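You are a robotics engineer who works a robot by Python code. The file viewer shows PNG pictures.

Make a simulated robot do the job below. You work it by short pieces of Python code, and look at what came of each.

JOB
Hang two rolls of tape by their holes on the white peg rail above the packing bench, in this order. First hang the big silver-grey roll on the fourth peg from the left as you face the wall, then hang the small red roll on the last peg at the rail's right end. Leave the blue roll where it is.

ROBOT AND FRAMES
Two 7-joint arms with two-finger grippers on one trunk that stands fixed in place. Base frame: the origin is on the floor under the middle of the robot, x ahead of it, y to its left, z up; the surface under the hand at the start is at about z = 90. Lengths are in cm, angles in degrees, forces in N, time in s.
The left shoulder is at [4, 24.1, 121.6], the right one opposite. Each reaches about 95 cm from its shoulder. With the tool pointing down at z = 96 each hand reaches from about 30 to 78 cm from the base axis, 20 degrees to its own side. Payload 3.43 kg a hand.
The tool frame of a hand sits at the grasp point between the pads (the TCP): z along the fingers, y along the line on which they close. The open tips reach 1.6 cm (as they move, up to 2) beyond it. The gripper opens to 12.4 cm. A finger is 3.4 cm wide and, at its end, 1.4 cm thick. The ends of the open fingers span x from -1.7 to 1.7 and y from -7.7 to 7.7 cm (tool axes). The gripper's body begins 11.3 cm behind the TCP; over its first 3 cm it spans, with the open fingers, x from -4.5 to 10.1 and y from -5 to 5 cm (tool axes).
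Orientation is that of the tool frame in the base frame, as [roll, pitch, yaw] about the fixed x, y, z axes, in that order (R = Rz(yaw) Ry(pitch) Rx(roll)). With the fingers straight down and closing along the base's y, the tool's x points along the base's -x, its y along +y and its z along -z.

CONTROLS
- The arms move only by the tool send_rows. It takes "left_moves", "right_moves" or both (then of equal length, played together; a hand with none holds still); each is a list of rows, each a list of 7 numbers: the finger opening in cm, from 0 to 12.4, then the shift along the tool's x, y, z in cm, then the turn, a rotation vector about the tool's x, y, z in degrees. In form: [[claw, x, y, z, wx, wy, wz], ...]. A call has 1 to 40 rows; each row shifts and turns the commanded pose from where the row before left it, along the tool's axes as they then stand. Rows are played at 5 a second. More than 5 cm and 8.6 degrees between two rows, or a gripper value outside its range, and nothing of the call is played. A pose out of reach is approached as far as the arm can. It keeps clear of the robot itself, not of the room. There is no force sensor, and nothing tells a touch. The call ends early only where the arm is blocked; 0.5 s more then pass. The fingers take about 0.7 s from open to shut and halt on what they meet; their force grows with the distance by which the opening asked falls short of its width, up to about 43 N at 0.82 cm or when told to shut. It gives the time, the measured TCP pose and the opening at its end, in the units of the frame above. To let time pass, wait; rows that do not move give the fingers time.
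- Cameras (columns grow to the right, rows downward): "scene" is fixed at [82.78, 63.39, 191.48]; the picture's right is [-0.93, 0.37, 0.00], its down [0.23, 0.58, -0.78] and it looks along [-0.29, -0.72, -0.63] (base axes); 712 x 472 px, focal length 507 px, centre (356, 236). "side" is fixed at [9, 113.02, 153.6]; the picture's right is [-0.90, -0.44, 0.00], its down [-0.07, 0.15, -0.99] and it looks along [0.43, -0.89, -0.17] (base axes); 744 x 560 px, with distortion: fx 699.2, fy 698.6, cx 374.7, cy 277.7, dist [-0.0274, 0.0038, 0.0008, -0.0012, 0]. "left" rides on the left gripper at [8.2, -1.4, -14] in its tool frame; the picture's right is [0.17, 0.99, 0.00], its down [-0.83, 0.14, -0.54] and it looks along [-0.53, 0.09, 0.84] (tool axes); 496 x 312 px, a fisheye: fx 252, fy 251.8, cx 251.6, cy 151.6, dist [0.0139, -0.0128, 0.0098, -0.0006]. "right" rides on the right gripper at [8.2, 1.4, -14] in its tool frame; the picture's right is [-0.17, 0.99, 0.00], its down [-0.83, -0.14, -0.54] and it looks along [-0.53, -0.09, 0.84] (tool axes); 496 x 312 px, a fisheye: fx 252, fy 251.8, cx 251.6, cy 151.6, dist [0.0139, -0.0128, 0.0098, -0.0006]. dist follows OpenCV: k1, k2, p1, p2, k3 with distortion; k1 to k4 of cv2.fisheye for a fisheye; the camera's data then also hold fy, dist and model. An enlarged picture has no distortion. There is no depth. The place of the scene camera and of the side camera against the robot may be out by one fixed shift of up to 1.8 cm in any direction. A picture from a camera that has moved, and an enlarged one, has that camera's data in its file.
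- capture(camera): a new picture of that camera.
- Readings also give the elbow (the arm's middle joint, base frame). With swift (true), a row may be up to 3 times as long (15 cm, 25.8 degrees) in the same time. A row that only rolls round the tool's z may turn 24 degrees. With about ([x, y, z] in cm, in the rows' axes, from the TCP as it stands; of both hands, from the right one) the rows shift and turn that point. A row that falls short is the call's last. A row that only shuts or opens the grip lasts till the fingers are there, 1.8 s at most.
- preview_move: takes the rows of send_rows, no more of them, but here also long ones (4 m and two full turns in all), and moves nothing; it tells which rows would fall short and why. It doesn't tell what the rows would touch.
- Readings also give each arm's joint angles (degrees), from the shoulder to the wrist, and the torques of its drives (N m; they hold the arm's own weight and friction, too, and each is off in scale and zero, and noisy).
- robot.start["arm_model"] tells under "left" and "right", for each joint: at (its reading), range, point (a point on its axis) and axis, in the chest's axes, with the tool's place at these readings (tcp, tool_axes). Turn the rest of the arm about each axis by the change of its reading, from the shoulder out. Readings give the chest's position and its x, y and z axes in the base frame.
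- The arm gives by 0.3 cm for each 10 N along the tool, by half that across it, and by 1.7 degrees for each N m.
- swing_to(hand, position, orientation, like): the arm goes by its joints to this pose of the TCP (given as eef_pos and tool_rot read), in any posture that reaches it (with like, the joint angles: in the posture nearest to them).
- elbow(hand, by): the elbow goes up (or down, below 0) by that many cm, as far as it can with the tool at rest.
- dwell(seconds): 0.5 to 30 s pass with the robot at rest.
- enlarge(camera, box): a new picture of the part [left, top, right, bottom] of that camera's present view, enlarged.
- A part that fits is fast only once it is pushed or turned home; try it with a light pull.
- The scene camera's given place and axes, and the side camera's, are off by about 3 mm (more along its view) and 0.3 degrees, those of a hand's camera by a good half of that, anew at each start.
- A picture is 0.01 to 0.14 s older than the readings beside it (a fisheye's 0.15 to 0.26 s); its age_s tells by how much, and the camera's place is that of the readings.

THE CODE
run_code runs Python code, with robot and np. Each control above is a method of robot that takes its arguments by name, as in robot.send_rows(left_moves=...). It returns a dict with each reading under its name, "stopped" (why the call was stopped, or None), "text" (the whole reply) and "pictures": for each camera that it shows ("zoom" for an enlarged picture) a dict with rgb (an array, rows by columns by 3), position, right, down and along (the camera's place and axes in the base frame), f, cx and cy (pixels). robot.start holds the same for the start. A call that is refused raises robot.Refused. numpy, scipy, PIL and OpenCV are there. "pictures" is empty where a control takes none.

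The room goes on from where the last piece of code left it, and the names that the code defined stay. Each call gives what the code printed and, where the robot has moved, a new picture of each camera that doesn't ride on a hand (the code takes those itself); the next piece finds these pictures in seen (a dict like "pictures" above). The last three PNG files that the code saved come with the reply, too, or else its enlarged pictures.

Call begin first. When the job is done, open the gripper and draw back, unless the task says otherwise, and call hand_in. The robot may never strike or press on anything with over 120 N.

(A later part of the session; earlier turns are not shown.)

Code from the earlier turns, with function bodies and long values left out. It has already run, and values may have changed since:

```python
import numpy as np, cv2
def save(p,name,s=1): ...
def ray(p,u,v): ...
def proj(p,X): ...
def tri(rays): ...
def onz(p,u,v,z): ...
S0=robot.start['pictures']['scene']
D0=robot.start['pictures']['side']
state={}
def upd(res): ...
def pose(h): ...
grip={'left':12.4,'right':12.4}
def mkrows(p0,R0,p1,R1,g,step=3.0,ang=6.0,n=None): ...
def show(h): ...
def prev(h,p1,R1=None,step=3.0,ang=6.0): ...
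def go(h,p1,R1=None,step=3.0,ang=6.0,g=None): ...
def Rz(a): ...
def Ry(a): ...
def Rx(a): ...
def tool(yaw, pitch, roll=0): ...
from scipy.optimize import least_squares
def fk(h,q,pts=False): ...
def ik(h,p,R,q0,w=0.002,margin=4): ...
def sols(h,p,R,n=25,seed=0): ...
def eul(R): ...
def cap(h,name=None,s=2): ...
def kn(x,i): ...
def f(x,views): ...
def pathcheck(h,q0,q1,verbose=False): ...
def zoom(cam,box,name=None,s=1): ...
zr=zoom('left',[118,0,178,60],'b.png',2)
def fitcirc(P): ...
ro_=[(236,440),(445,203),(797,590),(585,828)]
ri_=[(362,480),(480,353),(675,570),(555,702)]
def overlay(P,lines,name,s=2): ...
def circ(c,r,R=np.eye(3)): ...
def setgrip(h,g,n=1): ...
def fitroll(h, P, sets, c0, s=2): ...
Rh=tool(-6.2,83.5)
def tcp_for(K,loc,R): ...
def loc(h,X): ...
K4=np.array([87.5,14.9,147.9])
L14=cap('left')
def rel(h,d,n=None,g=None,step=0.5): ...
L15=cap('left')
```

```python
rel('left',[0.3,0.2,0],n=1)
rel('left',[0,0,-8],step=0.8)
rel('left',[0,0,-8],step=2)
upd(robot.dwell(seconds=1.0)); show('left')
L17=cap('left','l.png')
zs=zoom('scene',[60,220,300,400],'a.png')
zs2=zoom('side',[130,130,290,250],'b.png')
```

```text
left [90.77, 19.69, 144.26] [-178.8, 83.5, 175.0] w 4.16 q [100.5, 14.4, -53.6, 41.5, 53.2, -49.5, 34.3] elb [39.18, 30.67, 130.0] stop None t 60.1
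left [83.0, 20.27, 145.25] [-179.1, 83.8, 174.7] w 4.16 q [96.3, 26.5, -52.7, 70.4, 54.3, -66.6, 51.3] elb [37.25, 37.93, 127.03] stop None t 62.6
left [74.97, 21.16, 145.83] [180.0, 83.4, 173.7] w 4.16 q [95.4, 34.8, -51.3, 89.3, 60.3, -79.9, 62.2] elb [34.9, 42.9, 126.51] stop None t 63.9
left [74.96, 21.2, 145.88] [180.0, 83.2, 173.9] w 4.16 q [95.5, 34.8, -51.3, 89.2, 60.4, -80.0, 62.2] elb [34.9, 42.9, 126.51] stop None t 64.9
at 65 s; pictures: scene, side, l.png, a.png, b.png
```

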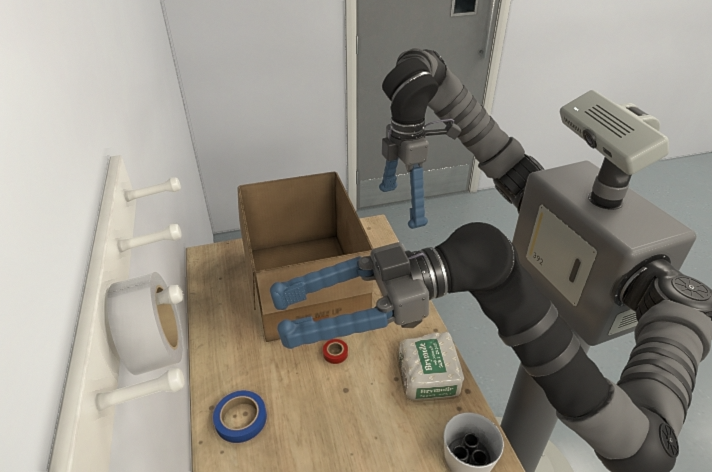

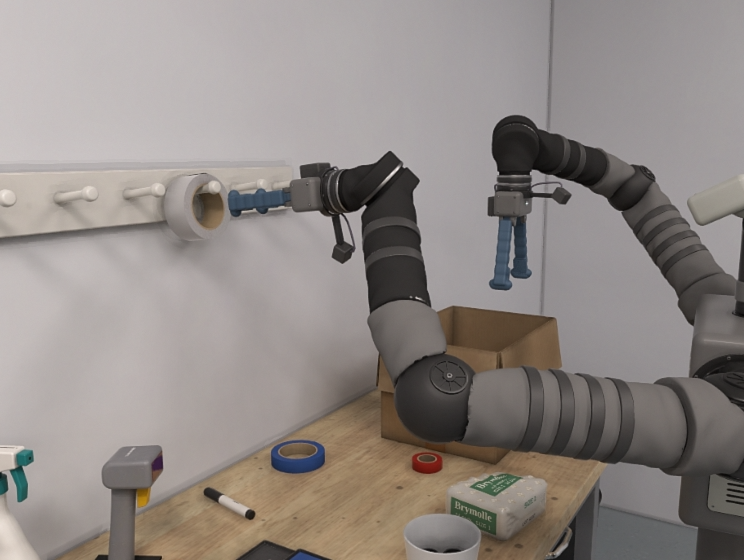

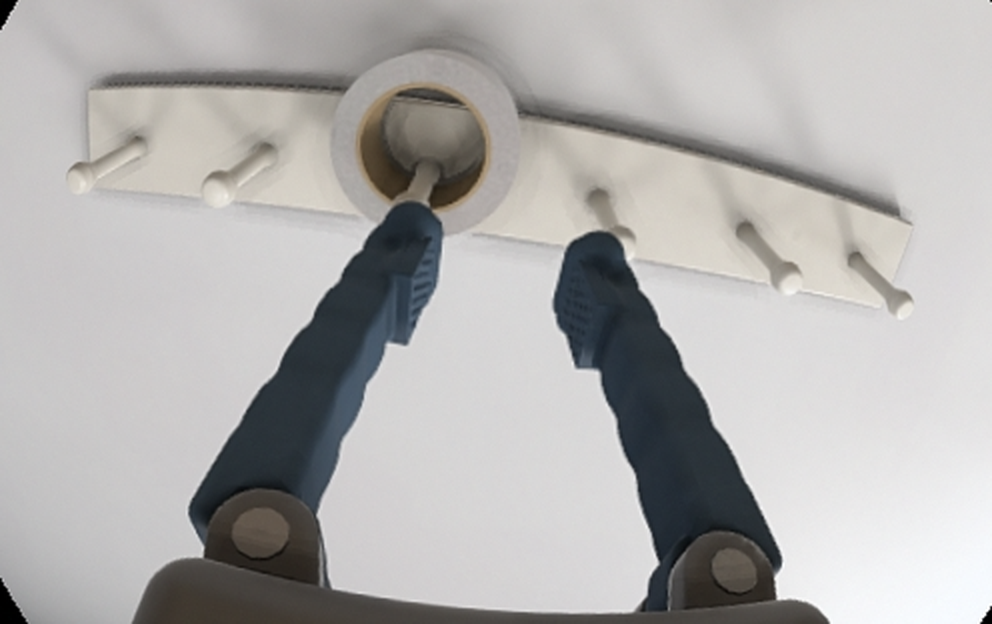

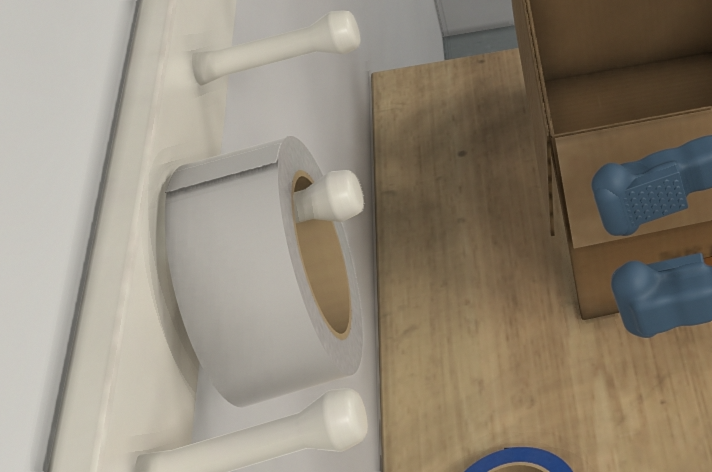

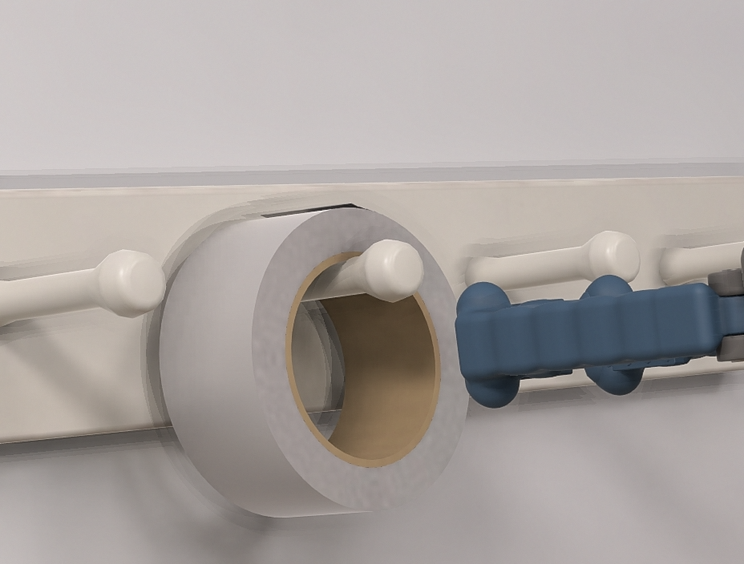

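```python
go('left',[60,36,146],tool(-6,70),step=2.5)
SH=np.array([0.65,-1.33,-0.9])
for nm,a,b in [('top wall near',(255,272),(382,336)),('top robot near',(372,250),(500,353)),('top robot far',(335,172),(556,318)),('top wall far',(238,186),(453,306)),('bot wall near',(266,341),(381,437)),('bot robot near',(371,320),(496,464)),('flap wall',(261,314),(381,392)),('flap robot',(373,293),(493,412))]:
    X,e=tri([ray(S0,*a),ray(D0,*b)]);print(nm,X+SH,e)
for name,p,R in [('pick',[58.7,-13.2,92],tool(0,0)),('pick90',[58.7,-13.2,92],tool(90,0)),('pick-90',[58.7,-13.2,92],tool(-90,0)),('hang',[88,-10,147.5],tool(-6,83.5))]:
    print(name)
    for m,q,e in sols('right',p,R,16): print(round(m),q.round(),e.round(),fk('right',q,True)[2][5].round())
```

```text
left [60.21, 36.03, 146.27] [-179.5, 70.4, 174.3] w 4.16 q [101.4, 58.3, -44.9, 101.9, 98.1, -101.0, 61.6] elb [24.12, 54.17, 127.97] stop None t 67.2
top wall near [ 73.45 -22.95 114.14] [0.02, 0.02]
top robot near [ 46.28 -20.36 114.19] [0.19, 0.19]
top robot far [ 42.5  -55.93 114.29] [0.22, 0.22]
top wall far [ 69.86 -58.81 114.28] [0.08, 0.08]
bot wall near [ 73.63 -22.97  90.67] [0.01, 0.01]
bot robot near [ 46.27 -19.8   90.76] [0.27, 0.27]
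flap wall [ 73.64 -22.55 101.28] [0.2, 0.2]
flap robot [ 46.73 -18.04 102.49] [0.26, 0.26]
pick
29 [  65.   24.  -59.   84.  115. -135.  101.] [ 36. -36. 108.] [ 59. -13. 116.]
20 [ 108.   21. -127.   84.  -89.   74. -149.] [ 38. -35. 131.] [ 59. -13. 117.]
20 [  94.   28. -104.   84. -113.   93. -152.] [ 38. -38. 123.] [ 59. -13. 117.]
4 [  73.   27.  -72.   84. -148.  121. -168.] [ 37. -38. 113.] [ 59. -13. 117.]
4 [ 56.  17. -42.  84. 160. 158. 154.] [ 35. -33. 103.] [ 59. -13. 116.]
pick90
44 [  93.   28. -103.   84. -115.   95.  117.] [ 38. -38. 123.] [ 59. -13. 117.]
39 [  71.   26.  -68.   84.  115. -125.    7.] [ 37. -38. 111.] [ 59. -13. 117.]
25 [  78.   28.  -80.   84. -139.  114.  107.] [ 37. -39. 115.] [ 59. -13. 117.]
19 [  60.   21.  -51.   84.  115. -145.   15.] [ 35. -35. 106.] [ 59. -13. 116.]
4 [ 56.  17. -42.  84. 160. 158.  64.] [ 35. -33. 103.] [ 59. -13. 116.]
pick-90
45 [  90.   28.  -99.   84. -119.   98.  -64.] [ 38. -39. 121.] [ 59. -13. 117.]
27 [ 104.   24. -120.   84.  -97.   80.  -59.] [ 38. -36. 128.] [ 59. -13. 117.]
26 [ 104.   24. -121.   84.  -96.   79.  -59.] [ 38. -36. 129.] [ 59. -13. 117.]
21 [ 107.   22. -126.   84.  -90.   75.  -59.] [ 38. -35. 130.] [ 59. -13. 117.]
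4 [  67.   25.  -63.   84. -160.  131.  -86.] [ 36. -37. 110.] [ 59. -13. 117.]
4 [  67.   25.  -63.   84. -160.  131.  -86.] [ 36. -37. 110.] [ 59. -13. 117.]
hang
25 [109.   2. -68.  36.  44. -63.  64.] [ 38. -22. 135.] [ 64.  -7. 150.]
24 [ 124.    1. -120.   36. -125.   48. -130.] [ 35. -22. 141.] [ 64.  -7. 150.]
20 [102.  -3. -41.  36.  25. -66.  55.] [ 39. -20. 132.] [ 64.  -7. 150.]
17 [100.  -6. -30.  36.  16. -66.  50.] [ 39. -19. 131.] [ 64.  -7. 150.]
15 [ 99.  -8. -21.  36.   9. -66.  46.] [ 39. -18. 130.] [ 64.  -7. 150.]
7 [ 98. -16.   3.  36. -10. -63.  36.] [ 38. -14. 130.] [ 64.  -7. 150.]
4 [ 98. -19.  14.  36. -20. -60.  31.] [ 38. -13. 130.] [ 64.  -7. 150.]
4 [ 112.    3.  -80.   36. -160.   60. -145.] [ 38. -23. 136.] [ 64.  -7. 150.]
4 [ 112.    3.  -80.   36. -160.   60. -145.] [ 38. -23. 136.] [ 64.  -7. 150.]
4 [ 100.   -7.  -25.   36.  156.   66. -168.] [ 39. -18. 130.] [ 64.  -7. 150.]
at 67 s; pictures: scene, side
```

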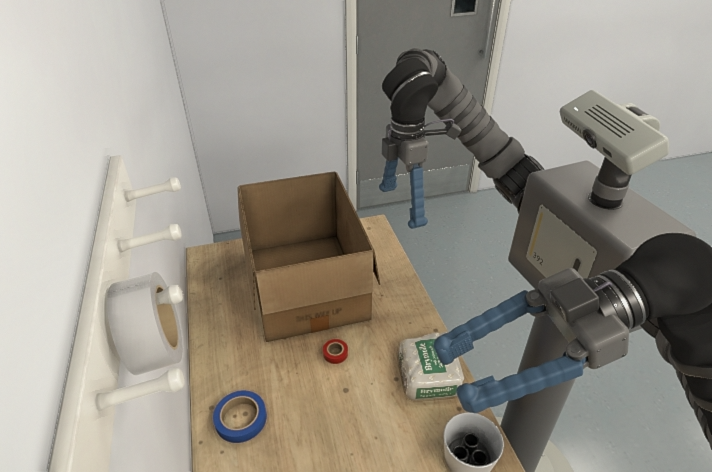

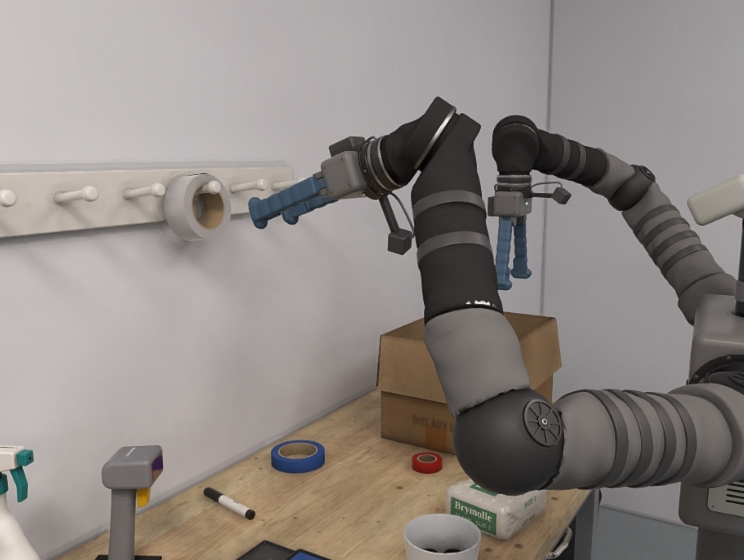

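```python
c=[np.array(x) for x in ([46.3,-20.3],[73.5,-22.95],[69.9,-58.8],[42.6,-56])]
BP=[]
cen=np.mean(c,0)
for i in range(4):
    a,b=c[i],c[(i+1)%4]; t=(b-a)/np.linalg.norm(b-a); n=np.array([-t[1],t[0]])
    if n@(a-cen)<0:n=-n
    for s in np.linspace(0,1,40):
        for z in np.linspace(102,114.3,10):
            BP.append(np.r_[a+s*(b-a)+n*2.5*(114.3-z)/12.3,z])
        for z in np.linspace(90,102,8): BP.append(np.r_[a+s*(b-a),z])
BP=np.array(BP)
def segd(a,b):
    t=np.clip((BP-a)@(b-a)/((b-a)@(b-a)),0,1);return np.linalg.norm(BP-a-t[:,None]*(b-a),axis=1).min().round(1)
def clear(q,h='right'):
    p,R,P=fk(h,q,True)
    return dict(upper=segd(P[1],P[3]),fore=segd(P[3],P[5]),body=segd(P[5],p-11.3*R[:,2]),fing=segd(p-11.3*R[:,2],p+2*R[:,2]))
Rp=tool(-95.5,10)
for qq in ([107,22,-126,84,-90,75,-59],[95,25,-105,84,-110,90,-60],[115,18,-135,84,-80,70,-59]):
    q,e=ik('right',np.array([58.7,-13,92.5]),Rp,qq);print(q.round(),round(e,2),fk('right',q,True)[2][3],clear(q))
prev('right',[57,-7,122],Rp)
```

```text
[ 109.   14. -130.   80.  -92.   82.  -53.] 0.0 [ 38.72 -30.65 131.52] {'upper': np.float64(18.4), 'fore': np.float64(8.7), 'body': np.float64(8.1), 'fing': np.float64(7.5)}
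[  99.   20. -112.   80. -113.   98.  -57.] 0.0 [ 39.1  -33.93 125.76] {'upper': np.float64(12.8), 'fore': np.float64(6.3), 'body': np.float64(8.1), 'fing': np.float64(7.5)}
[ 113.   10. -138.   80.  -81.   75.  -54.] 0.0 [ 38.31 -28.41 133.89] {'upper': np.float64(20.8), 'fore': np.float64(9.8), 'body': np.float64(8.1), 'fing': np.float64(7.5)}
every row is in reach
at 67 s; pictures: scene, side
```

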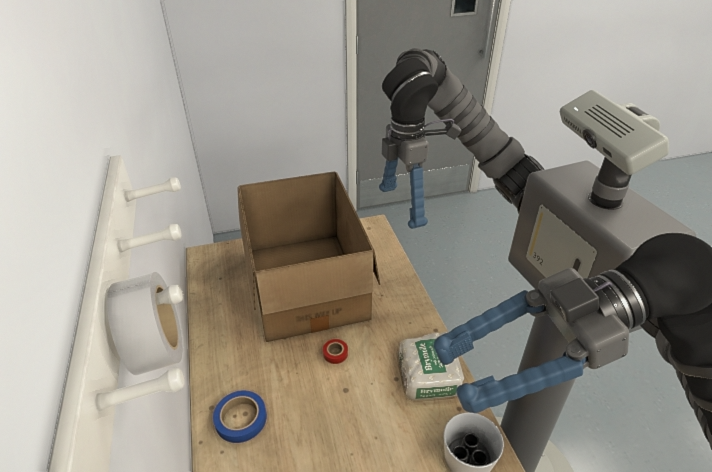

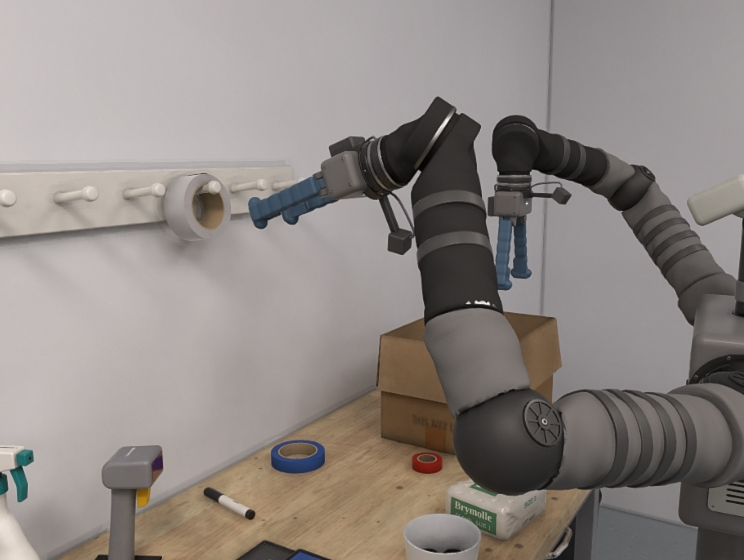

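```python
go('right',[57,-7,123],Rp,g=9.0); print(clear(state['right_joint angles']))
go('right',[59,-9.5,110],Rp,step=2); print(clear(state['right_joint angles']))
upd(robot.dwell(seconds=0.7)); show('right')
R1=cap('right')
overlay(R1,[(circ([58.7,-13.2,92.1],3.05),(255,255,0)),(circ([58.7,-13.2,92.1],1.7),(255,255,0))],'r.png')
```

```text
right [56.98, -7.11, 123.2] [180.0, 9.9, 84.3] w 8.99 q [127.6, 7.6, -112.9, 62.6, -101.3, 127.9, -82.1] elb [33.69, -26.04, 142.99] stop None t 70.9
{'upper': np.float64(30.3), 'fore': np.float64(30.6), 'body': np.float64(25.8), 'fing': np.float64(15.5)}
right [59.02, -9.56, 110.14] [180.0, 10.0, 84.4] w 8.99 q [115.6, 14.0, -111.5, 73.1, -104.3, 113.3, -68.6] elb [37.36, -30.25, 136.24] stop None t 72.8
{'upper': np.float64(23.4), 'fore': np.float64(21.2), 'body': np.float64(15.6), 'fing': np.float64(10.2)}
right [59.01, -9.56, 110.17] [180.0, 9.9, 84.4] w 8.99 q [115.6, 14.0, -111.5, 73.1, -104.3, 113.3, -68.6] elb [37.36, -30.25, 136.24] stop None t 73.5
at 74 s; pictures: scene, side, r.png
```

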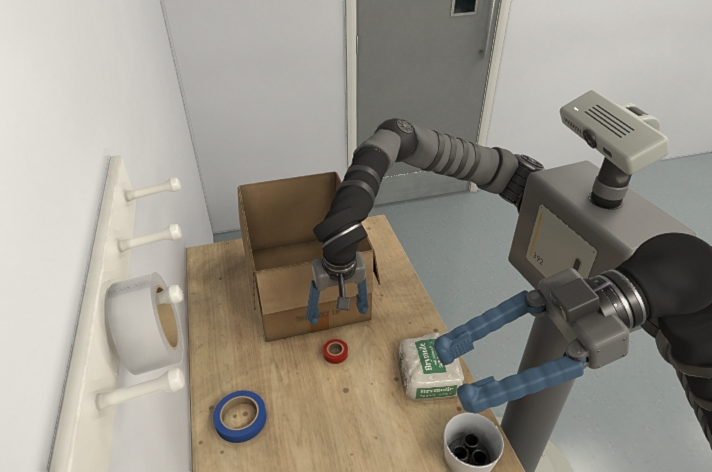

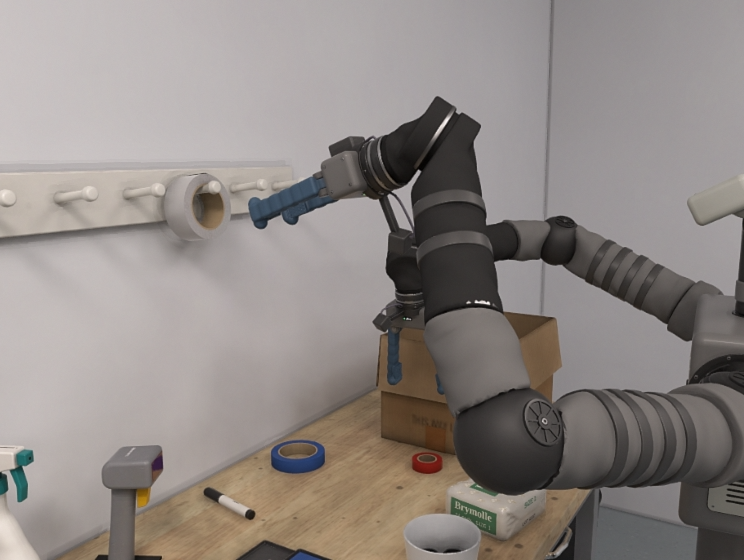

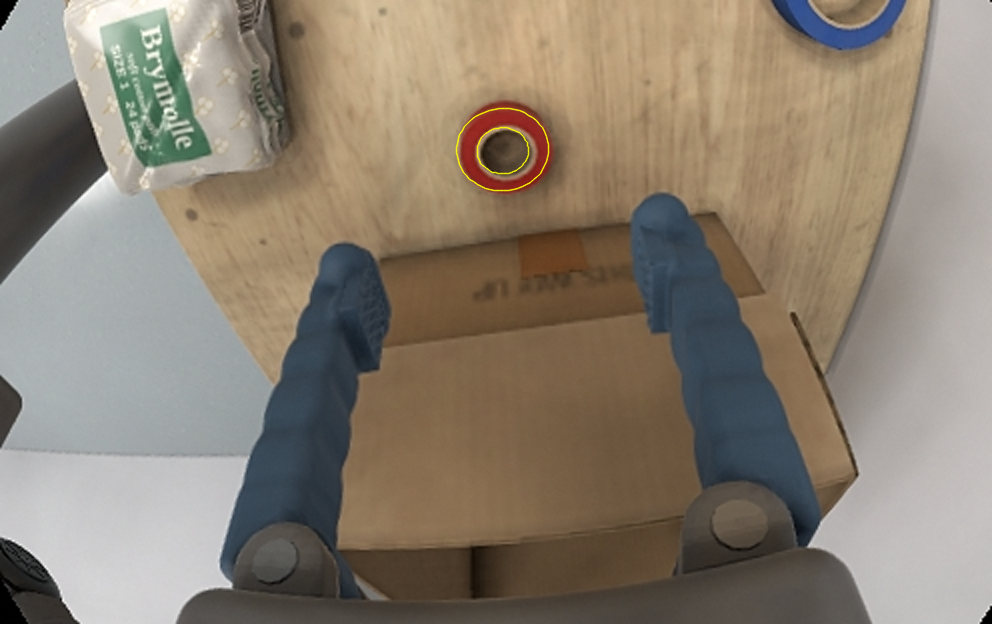

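```python
zr1=zoom('right',[221,45,281,105],'b.png',2)
upd(robot.elbow(hand='right',by=7)); show('right'); print(clear(state['right_joint angles']))
go('right',[58.9,-11.2,103],Rp,step=1.5); print(clear(state['right_joint angles']))
go('right',[58.85,-12.0,98.5],Rp,step=1.2); print(clear(state['right_joint angles']))
upd(robot.dwell(seconds=0.7)); show('right')
R2=cap('right')
overlay(R2,[(circ([58.7,-13.2,92.1],3.05),(255,255,0)),(circ([58.7,-13.2,92.1],1.7),(255,255,0))],'r.png')
zr2=zoom('right',[205,55,295,145],'a.png',2)
```

```text
right [59.04, -9.55, 110.16] [180.0, 10.0, 84.4] w 8.99 q [129.0, 4.8, -137.2, 73.0, -71.8, 93.5, -69.4] elb [33.89, -25.25, 142.48] stop None t 74.8
{'upper': np.float64(30.2), 'fore': np.float64(24.6), 'body': np.float64(15.7), 'fing': np.float64(10.3)}
right [58.82, -11.24, 102.85] [180.0, 10.0, 84.4] w 8.99 q [119.0, 12.0, -128.9, 78.6, -86.2, 91.5, -60.5] elb [37.09, -29.26, 137.28] stop None t 76.3
{'upper': np.float64(24.7), 'fore': np.float64(17.4), 'body': np.float64(11.9), 'fing': np.float64(7.5)}
right [59.06, -11.84, 98.52] [-180.0, 10.1, 84.9] w 8.99 q [115.1, 12.7, -129.6, 79.7, -88.0, 87.2, -57.7] elb [37.79, -29.59, 135.11] stop None t 77.7
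{'upper': np.float64(22.3), 'fore': np.float64(13.8), 'body': np.float64(10.4), 'fing': np.float64(7.6)}
right [58.89, -11.87, 98.42] [-180.0, 10.1, 84.9] w 8.99 q [115.1, 12.7, -129.6, 79.7, -88.0, 87.2, -57.7] elb [37.79, -29.59, 135.11] stop None t 78.4
at 78 s; pictures: scene, side, b.png, r.png, a.png
```

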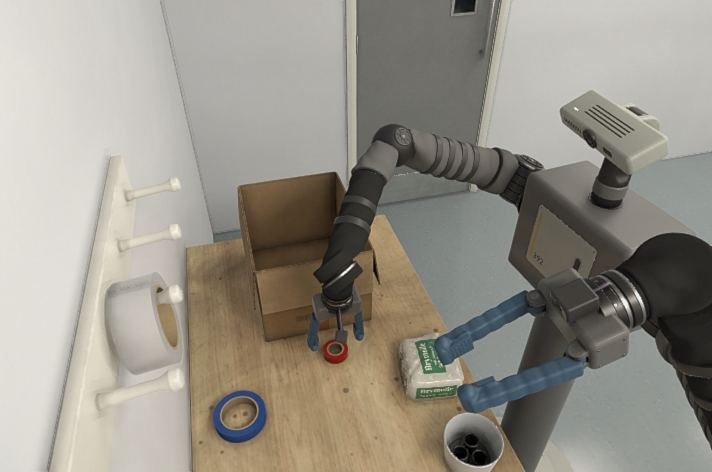

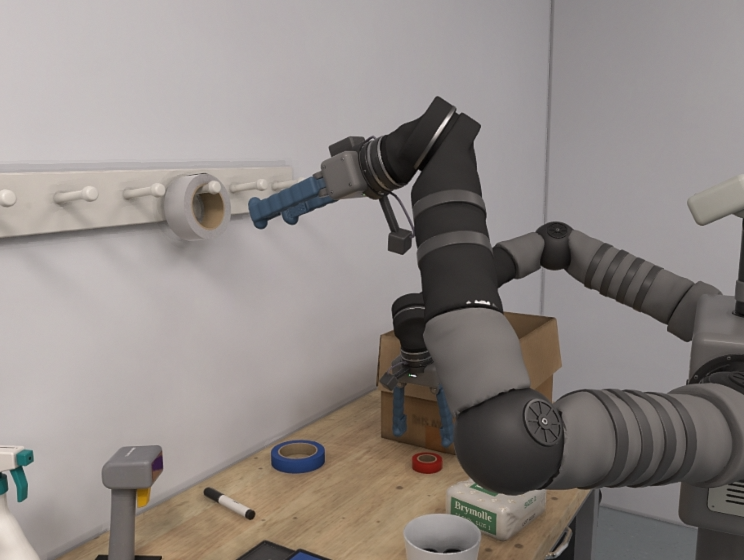

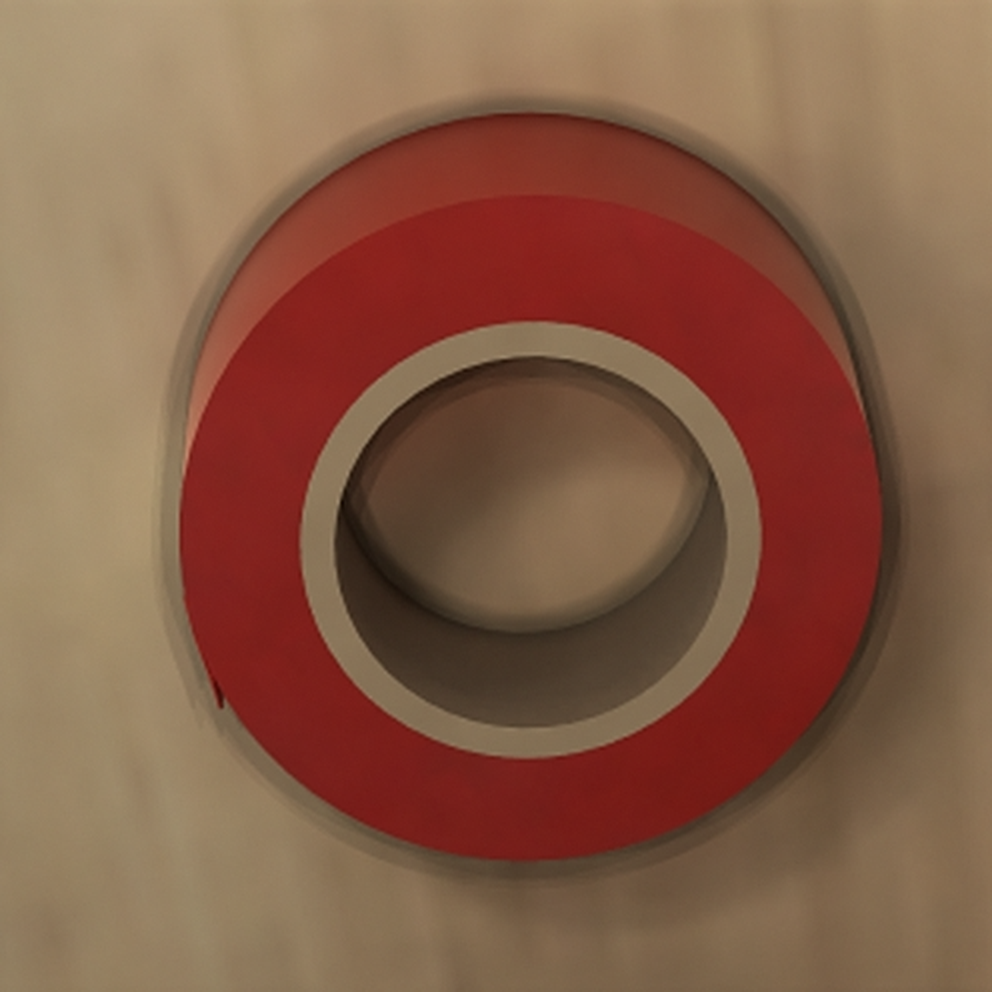

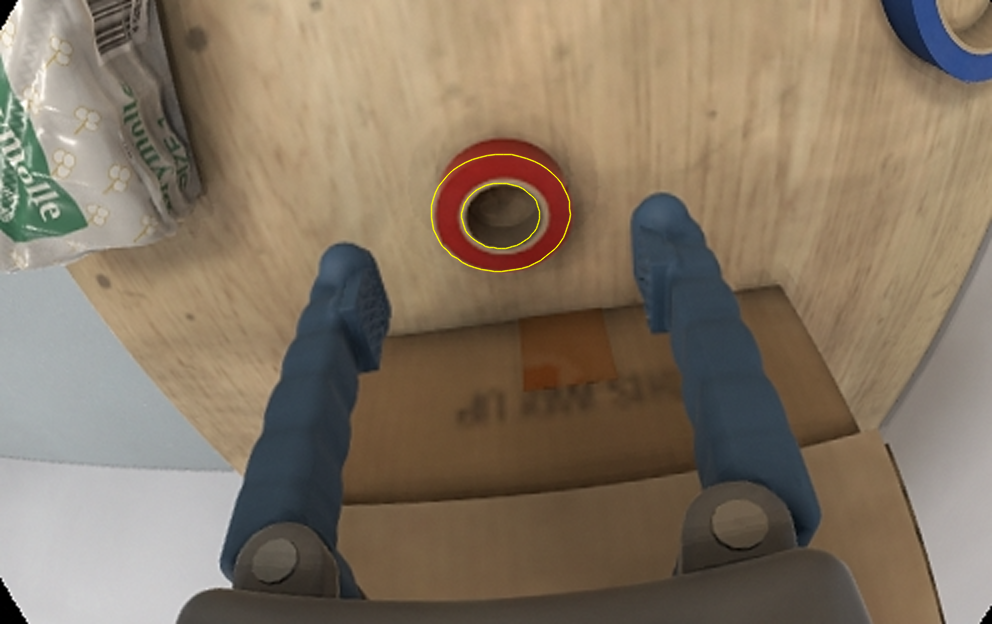

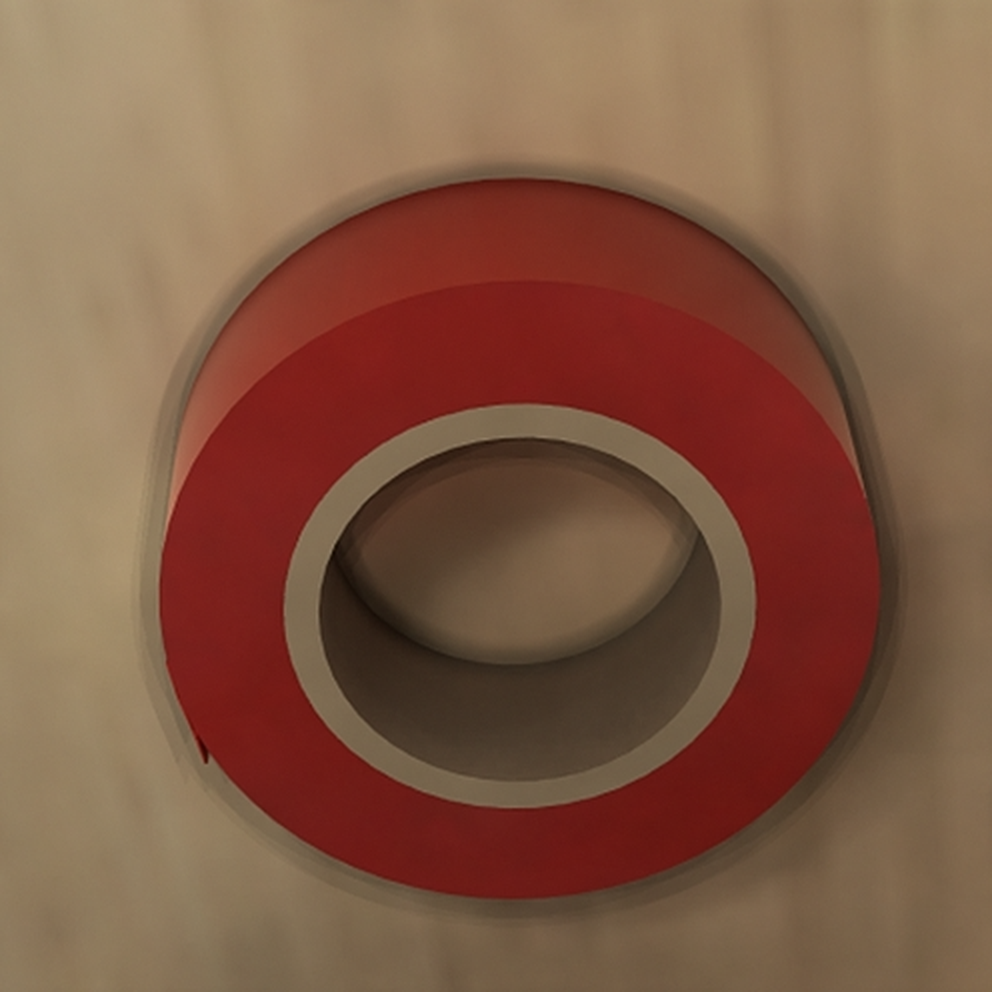

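```python
obs=[(zr1,[(180,525),(882,520),(531,195),(531,860)],[(334,545),(727,542),(531,356),(528,727)],[(531,112)],[(526,632)]),
     (zr2,[(160,600),(880,590),(525,281),(520,899)],[(319,605),(721,605),(525,437),(518,781)],[(520,179)],[(512,665)]),
     (zr,ro_,ri_,[(847,570)],[(436,480)])]
def f(x,obs):
    cx,cy,zt,zb,ro,ri=x;r=[]
    for P,a,b,c_,d in obs:
        for pts,z,rad in((a,zt,ro),(b,zt,ri),(c_,zb,ro),(d,zb,ri)):
            for u,v in pts: r.append(np.linalg.norm(onz(P,u/2,v/2,z)[:2]-[cx,cy])-rad)
    return r
for o in (obs,obs[:2]):
    s=least_squares(f,[58.7,-13.2,92.1,90.1,3.05,1.7],args=(o,));print(s.x,s.fun.round(2))
```

```text
[ 58.86 -13.44  91.98  90.12   3.07   1.72] [-0.08  0.08 -0.09  0.11 -0.07  0.08 -0.09  0.1  -0.08  0.11 -0.02 -0.05
 -0.02 -0.04  0.01 -0.04 -0.   -0.03 -0.03 -0.02 -0.08  0.05  0.12 -0.01
 -0.08  0.04  0.1  -0.02  0.13 -0.1 ]
[ 58.8  -13.86  91.33  89.42   3.15   1.76] [-0.06  0.05 -0.    0.01 -0.05  0.05  0.   -0.    0.01  0.    0.04 -0.05
 -0.    0.    0.05 -0.06  0.   -0.   -0.   -0.  ]
at 78 s; pictures: none, as the robot has not moved
```

```python
Cr=np.array([58.85,-13.4,91.05])
go('right',Cr-2.3*Rp[:,2],Rp,step=0.8,g=8.0); print(clear(state['right_joint angles']))
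upd(robot.dwell(seconds=0.7)); show('right'); print(loc('right',Cr))
R3=cap('right')
overlay(R3,[(circ([58.85,-13.4,92.0],3.07),(255,255,0)),(circ([58.85,-13.4,92.0],1.72),(255,255,0))],'r.png')
zoom('scene',[280,240,420,380],'a.png'); zs2=zoom('side',[370,400,490,490],'b.png')
```

```text
right [58.91, -12.88, 93.5] [-179.9, 10.0, 84.5] w 8.0 q [108.9, 14.9, -127.7, 80.2, -93.8, 85.2, -54.4] elb [38.71, -31.12, 131.53] stop None t 80.3
{'upper': np.float64(18.4), 'fore': np.float64(9.3), 'body': np.float64(8.4), 'fing': np.float64(7.4)}
right [58.91, -12.89, 93.48] [-179.9, 10.0, 84.5] w 8.0 q [108.9, 14.9, -127.7, 80.2, -93.8, 85.1, -54.3] elb [38.71, -31.12, 131.53] stop None t 81.0
[-0.08 -0.01  2.48]
at 81 s; pictures: scene, side, r.png, a.png, b.png
```

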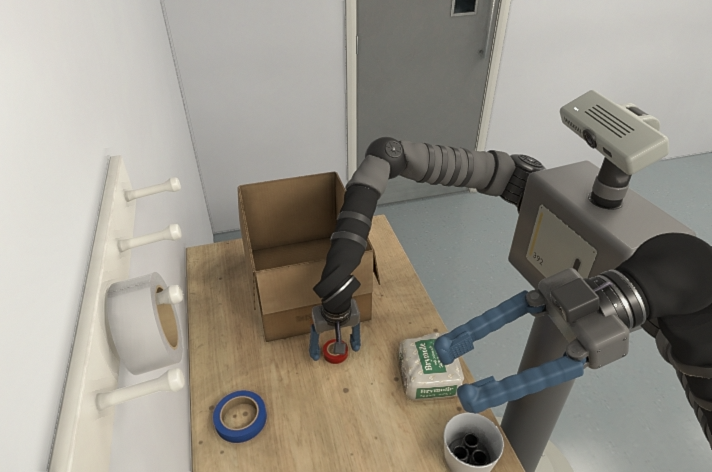

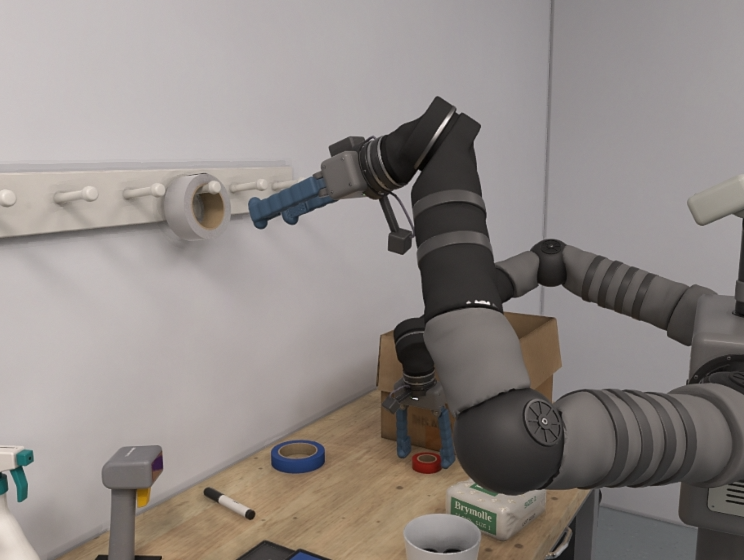

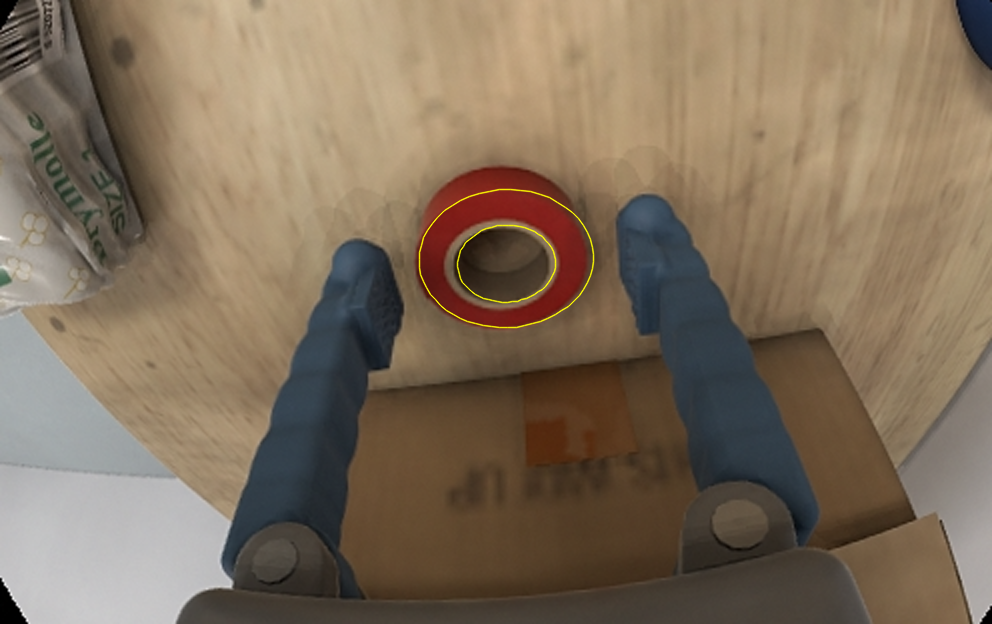

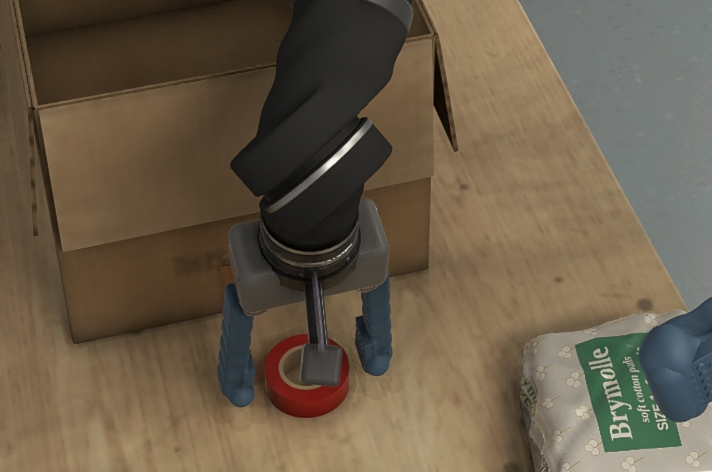

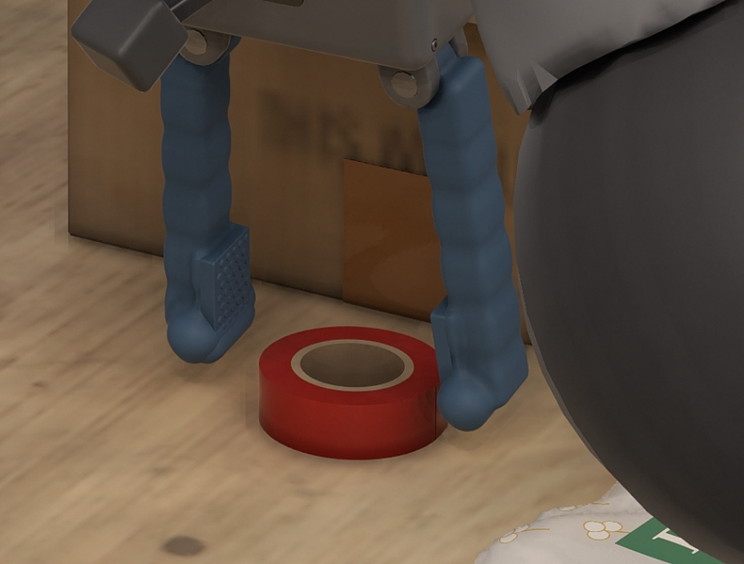

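```python
print(state['right_joint torques'])
rel('right',[-0.05,-0.1,1.0],n=3)
print(loc('right',Cr),state['right_joint torques'])
setgrip('right',6.8,1)
setgrip('right',5.9,2)
setgrip('right',4.5,2)
print(loc('right',Cr),state['right_joint torques'])
zs2=zoom('side',[370,400,490,490],'a.png')
rel('right',[0,0,-3],step=0.75)
upd(robot.dwell(seconds=0.6)); show('right'); print(clear(state['right_joint angles']))
zr3=zoom('right',[195,85,315,205],'r.png',2)
zs2=zoom('side',[370,390,490,480],'b.png')
```

```text
[26.99, 1.67, 6.13, -1.47, -0.32, 0.05, -0.15]
right [58.73, -13.22, 92.41] [-179.9, 10.0, 84.5] w 8.0 q [108.0, 15.2, -127.9, 80.5, -94.3, 84.2, -53.6] elb [38.72, -31.16, 130.75] stop None t 81.9
[0.07 0.14 1.37] [25.84, 1.47, 6.18, -1.15, -0.4, -0.14, -0.01]
right [58.72, -13.23, 92.4] [-179.9, 10.0, 84.5] w 6.77 q [108.0, 15.2, -127.9, 80.5, -94.3, 84.2, -53.6] elb [38.97, -31.3, 130.81] stop None t 82.7
right [58.73, -13.23, 92.4] [180.0, 10.0, 84.5] w 6.04 q [108.0, 15.2, -127.9, 80.5, -94.3, 84.2, -53.6] elb [38.97, -31.3, 130.81] stop None t 83.5
right [58.72, -13.23, 92.4] [180.0, 10.0, 84.5] w 6.04 q [108.0, 15.2, -127.9, 80.5, -94.3, 84.2, -53.6] elb [38.97, -31.3, 130.81] stop None t 84.5
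[0.08 0.15 1.36] [27.25, 1.43, 6.19, -1.34, -0.32, 0.03, -0.12]
right [58.78, -12.64, 95.31] [-179.9, 10.0, 84.4] w 6.04 q [110.7, 15.0, -127.2, 80.6, -93.2, 86.9, -55.2] elb [38.43, -31.16, 132.45] stop None t 85.8
right [58.79, -12.64, 95.33] [180.0, 10.0, 84.5] w 6.04 q [110.7, 15.0, -127.2, 80.6, -93.2, 86.9, -55.2] elb [38.43, -31.16, 132.45] stop None t 86.4
{'upper': np.float64(19.6), 'fore': np.float64(10.7), 'body': np.float64(8.9), 'fing': np.float64(7.3)}
at 86 s; pictures: scene, side, a.png, r.png, b.png
```

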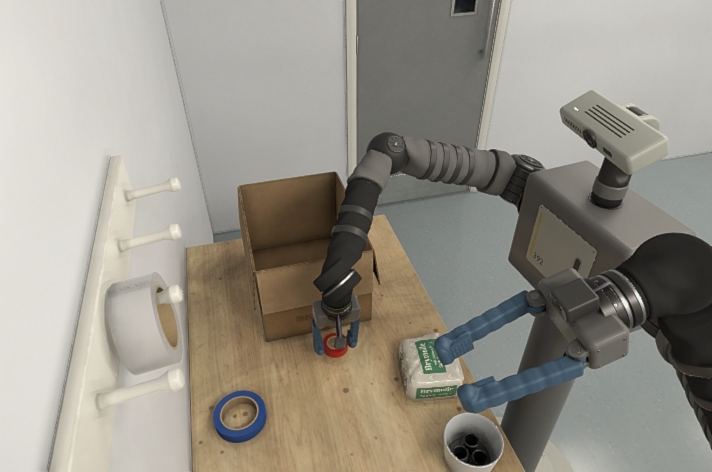

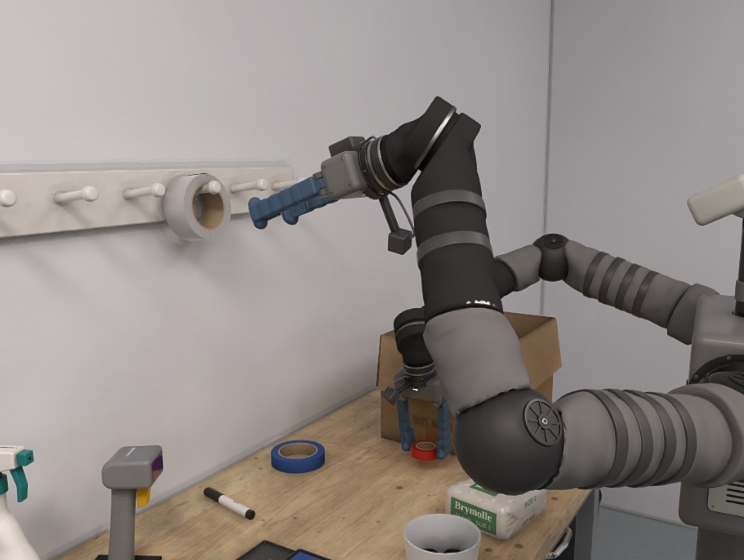

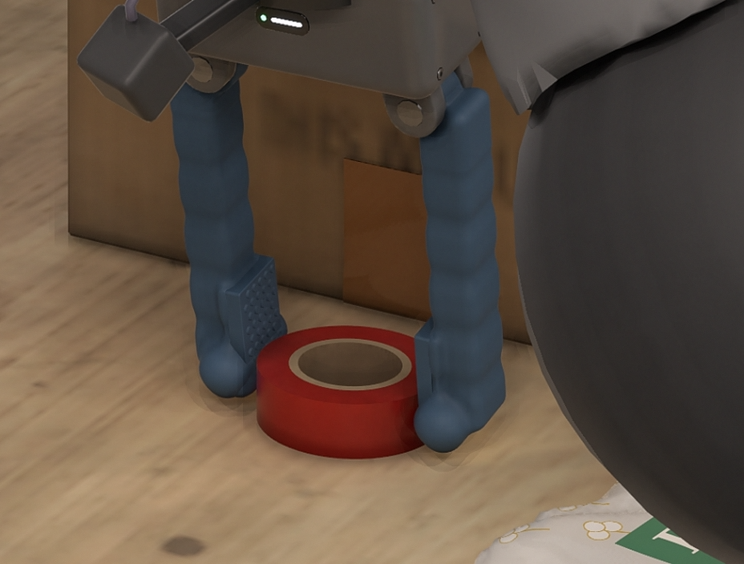

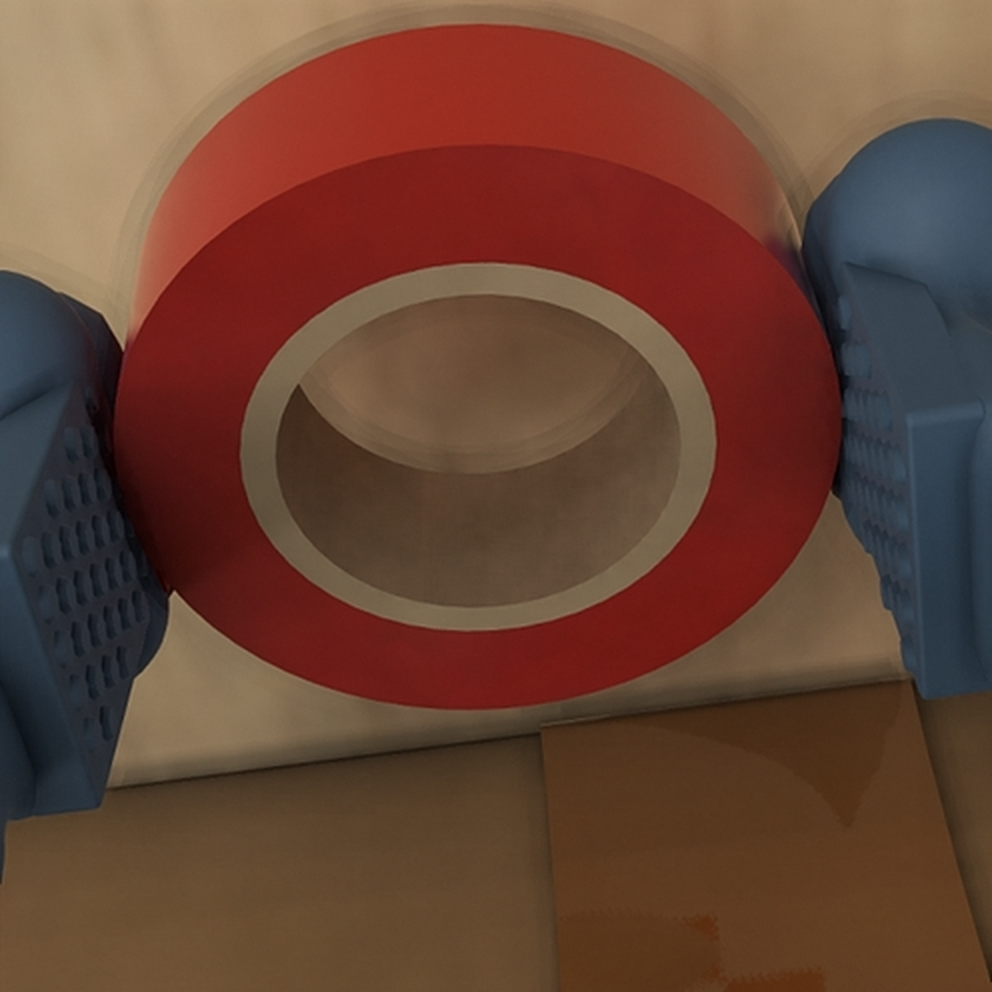

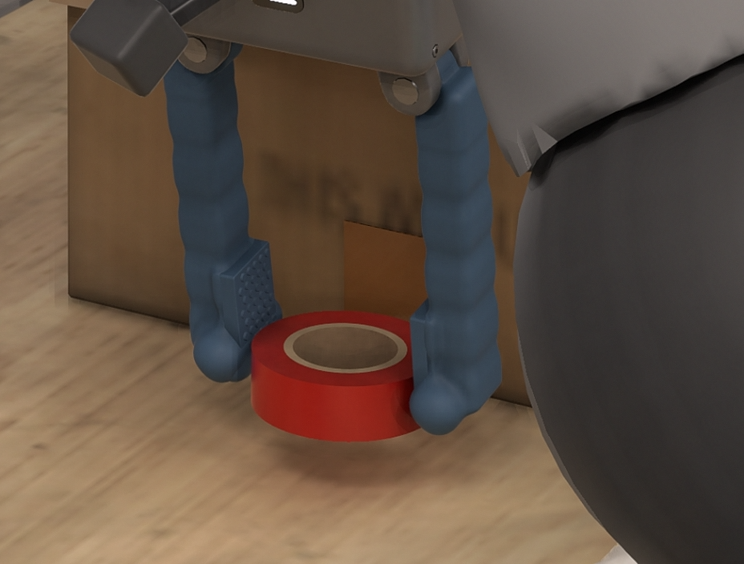

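```python
cr,nr,res_=fitroll('right',zr3,[(3.07,0,[(114,430),(480,144),(840,430),(478,709),(200,262),(752,246),(220,632),(730,632)]),
 (1.72,0,[(276,455),(480,294),(681,445),(478,607),(300,385)]),(1.72,1.88,[(478,473),(300,385)]),(3.07,1.88,[(478,24)])],[0,0,0.4])
print(cr,nr,res_)
go('right',[59.5,-6,126],Rp,step=2); print(clear(state['right_joint angles']))
K6=K4-2*np.array([1.33,12.23,0]); print(K6)
Rh2=tool(-6.2,93.5)
prev('right',[72,-8.2,148],Rh2,step=2,ang=4)
```

```text
[-0.37  0.11  0.68] [0.17 0.01 0.98] [ 0.01  0.03 -0.02 -0.01 -0.05 -0.04  0.01  0.04  0.    0.02 -0.01 -0.02
 -0.01 -0.02  0.01  0.02]
right [59.44, -5.88, 125.99] [-179.9, 10.0, 84.5] w 6.04 q [131.8, -2.8, -129.3, 46.4, -87.2, 128.1, -94.8] elb [32.49, -19.82, 144.47] stop None t 90.2
{'upper': np.float64(32.1), 'fore': np.float64(32.7), 'body': np.float64(29.0), 'fing': np.float64(18.2)}
[ 84.84  -9.56 147.9 ]
every row is in reach
at 90 s; pictures: scene, side
```

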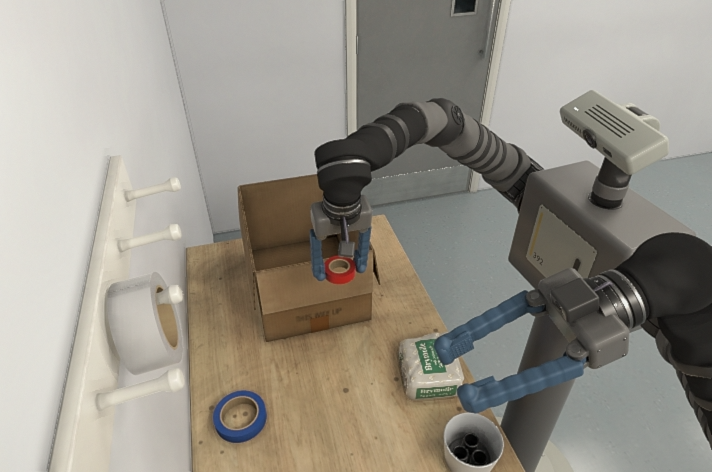

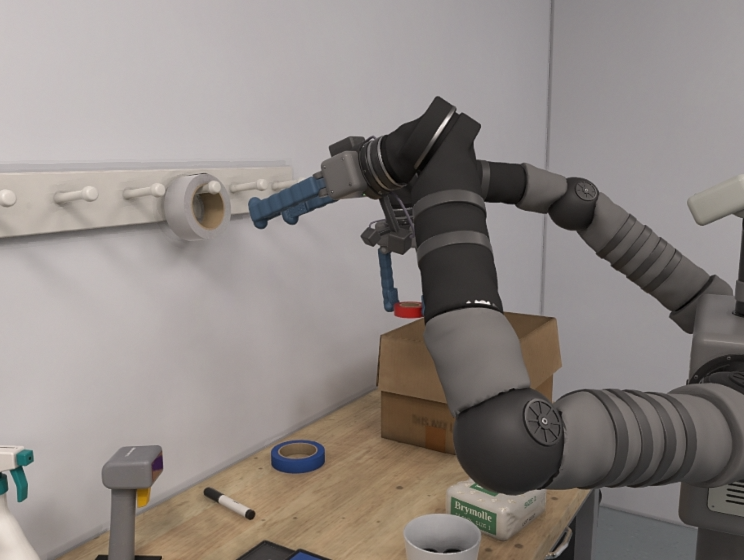

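```python
go('left',[54,45,131],tool(10,45),step=2.5)
go('right',[72,-8.2,148],Rh2,step=2,ang=4)
upd(robot.dwell(seconds=0.7)); show('right')
R4=cap('right')
Rpeg=tool(-6.2,83.5)
overlay(R4,[(circ(K6,1.13,Rpeg),(0,0,255)),(circ((K6+K4)/2,1.13,Rpeg),(0,0,255))],'r.png')
zr4=zoom('right',[195,85,315,205],'a.png',2)
zk4=zoom('right',[195,20,315,140],'b.png',2)
```

```text
left [53.77, 45.0, 130.94] [179.5, 45.0, -170.4] w 4.16 q [102.2, 71.3, -57.4, 108.6, 117.5, -122.5, 82.6] elb [17.52, 58.01, 126.21] stop None t 92.3
right [71.84, -8.24, 148.02] [2.7, 86.6, -3.5] w 6.04 q [149.6, 11.2, -133.1, 90.9, -151.6, 66.0, -88.8] elb [23.99, -29.06, 151.73] stop None t 98.7
right [71.84, -8.24, 148.01] [2.2, 86.6, -4.1] w 6.04 q [149.6, 11.1, -133.1, 90.8, -151.5, 66.0, -88.9] elb [24.27, -28.82, 151.86] stop None t 99.4
at 99 s; pictures: scene, side, r.png, a.png, b.png
```

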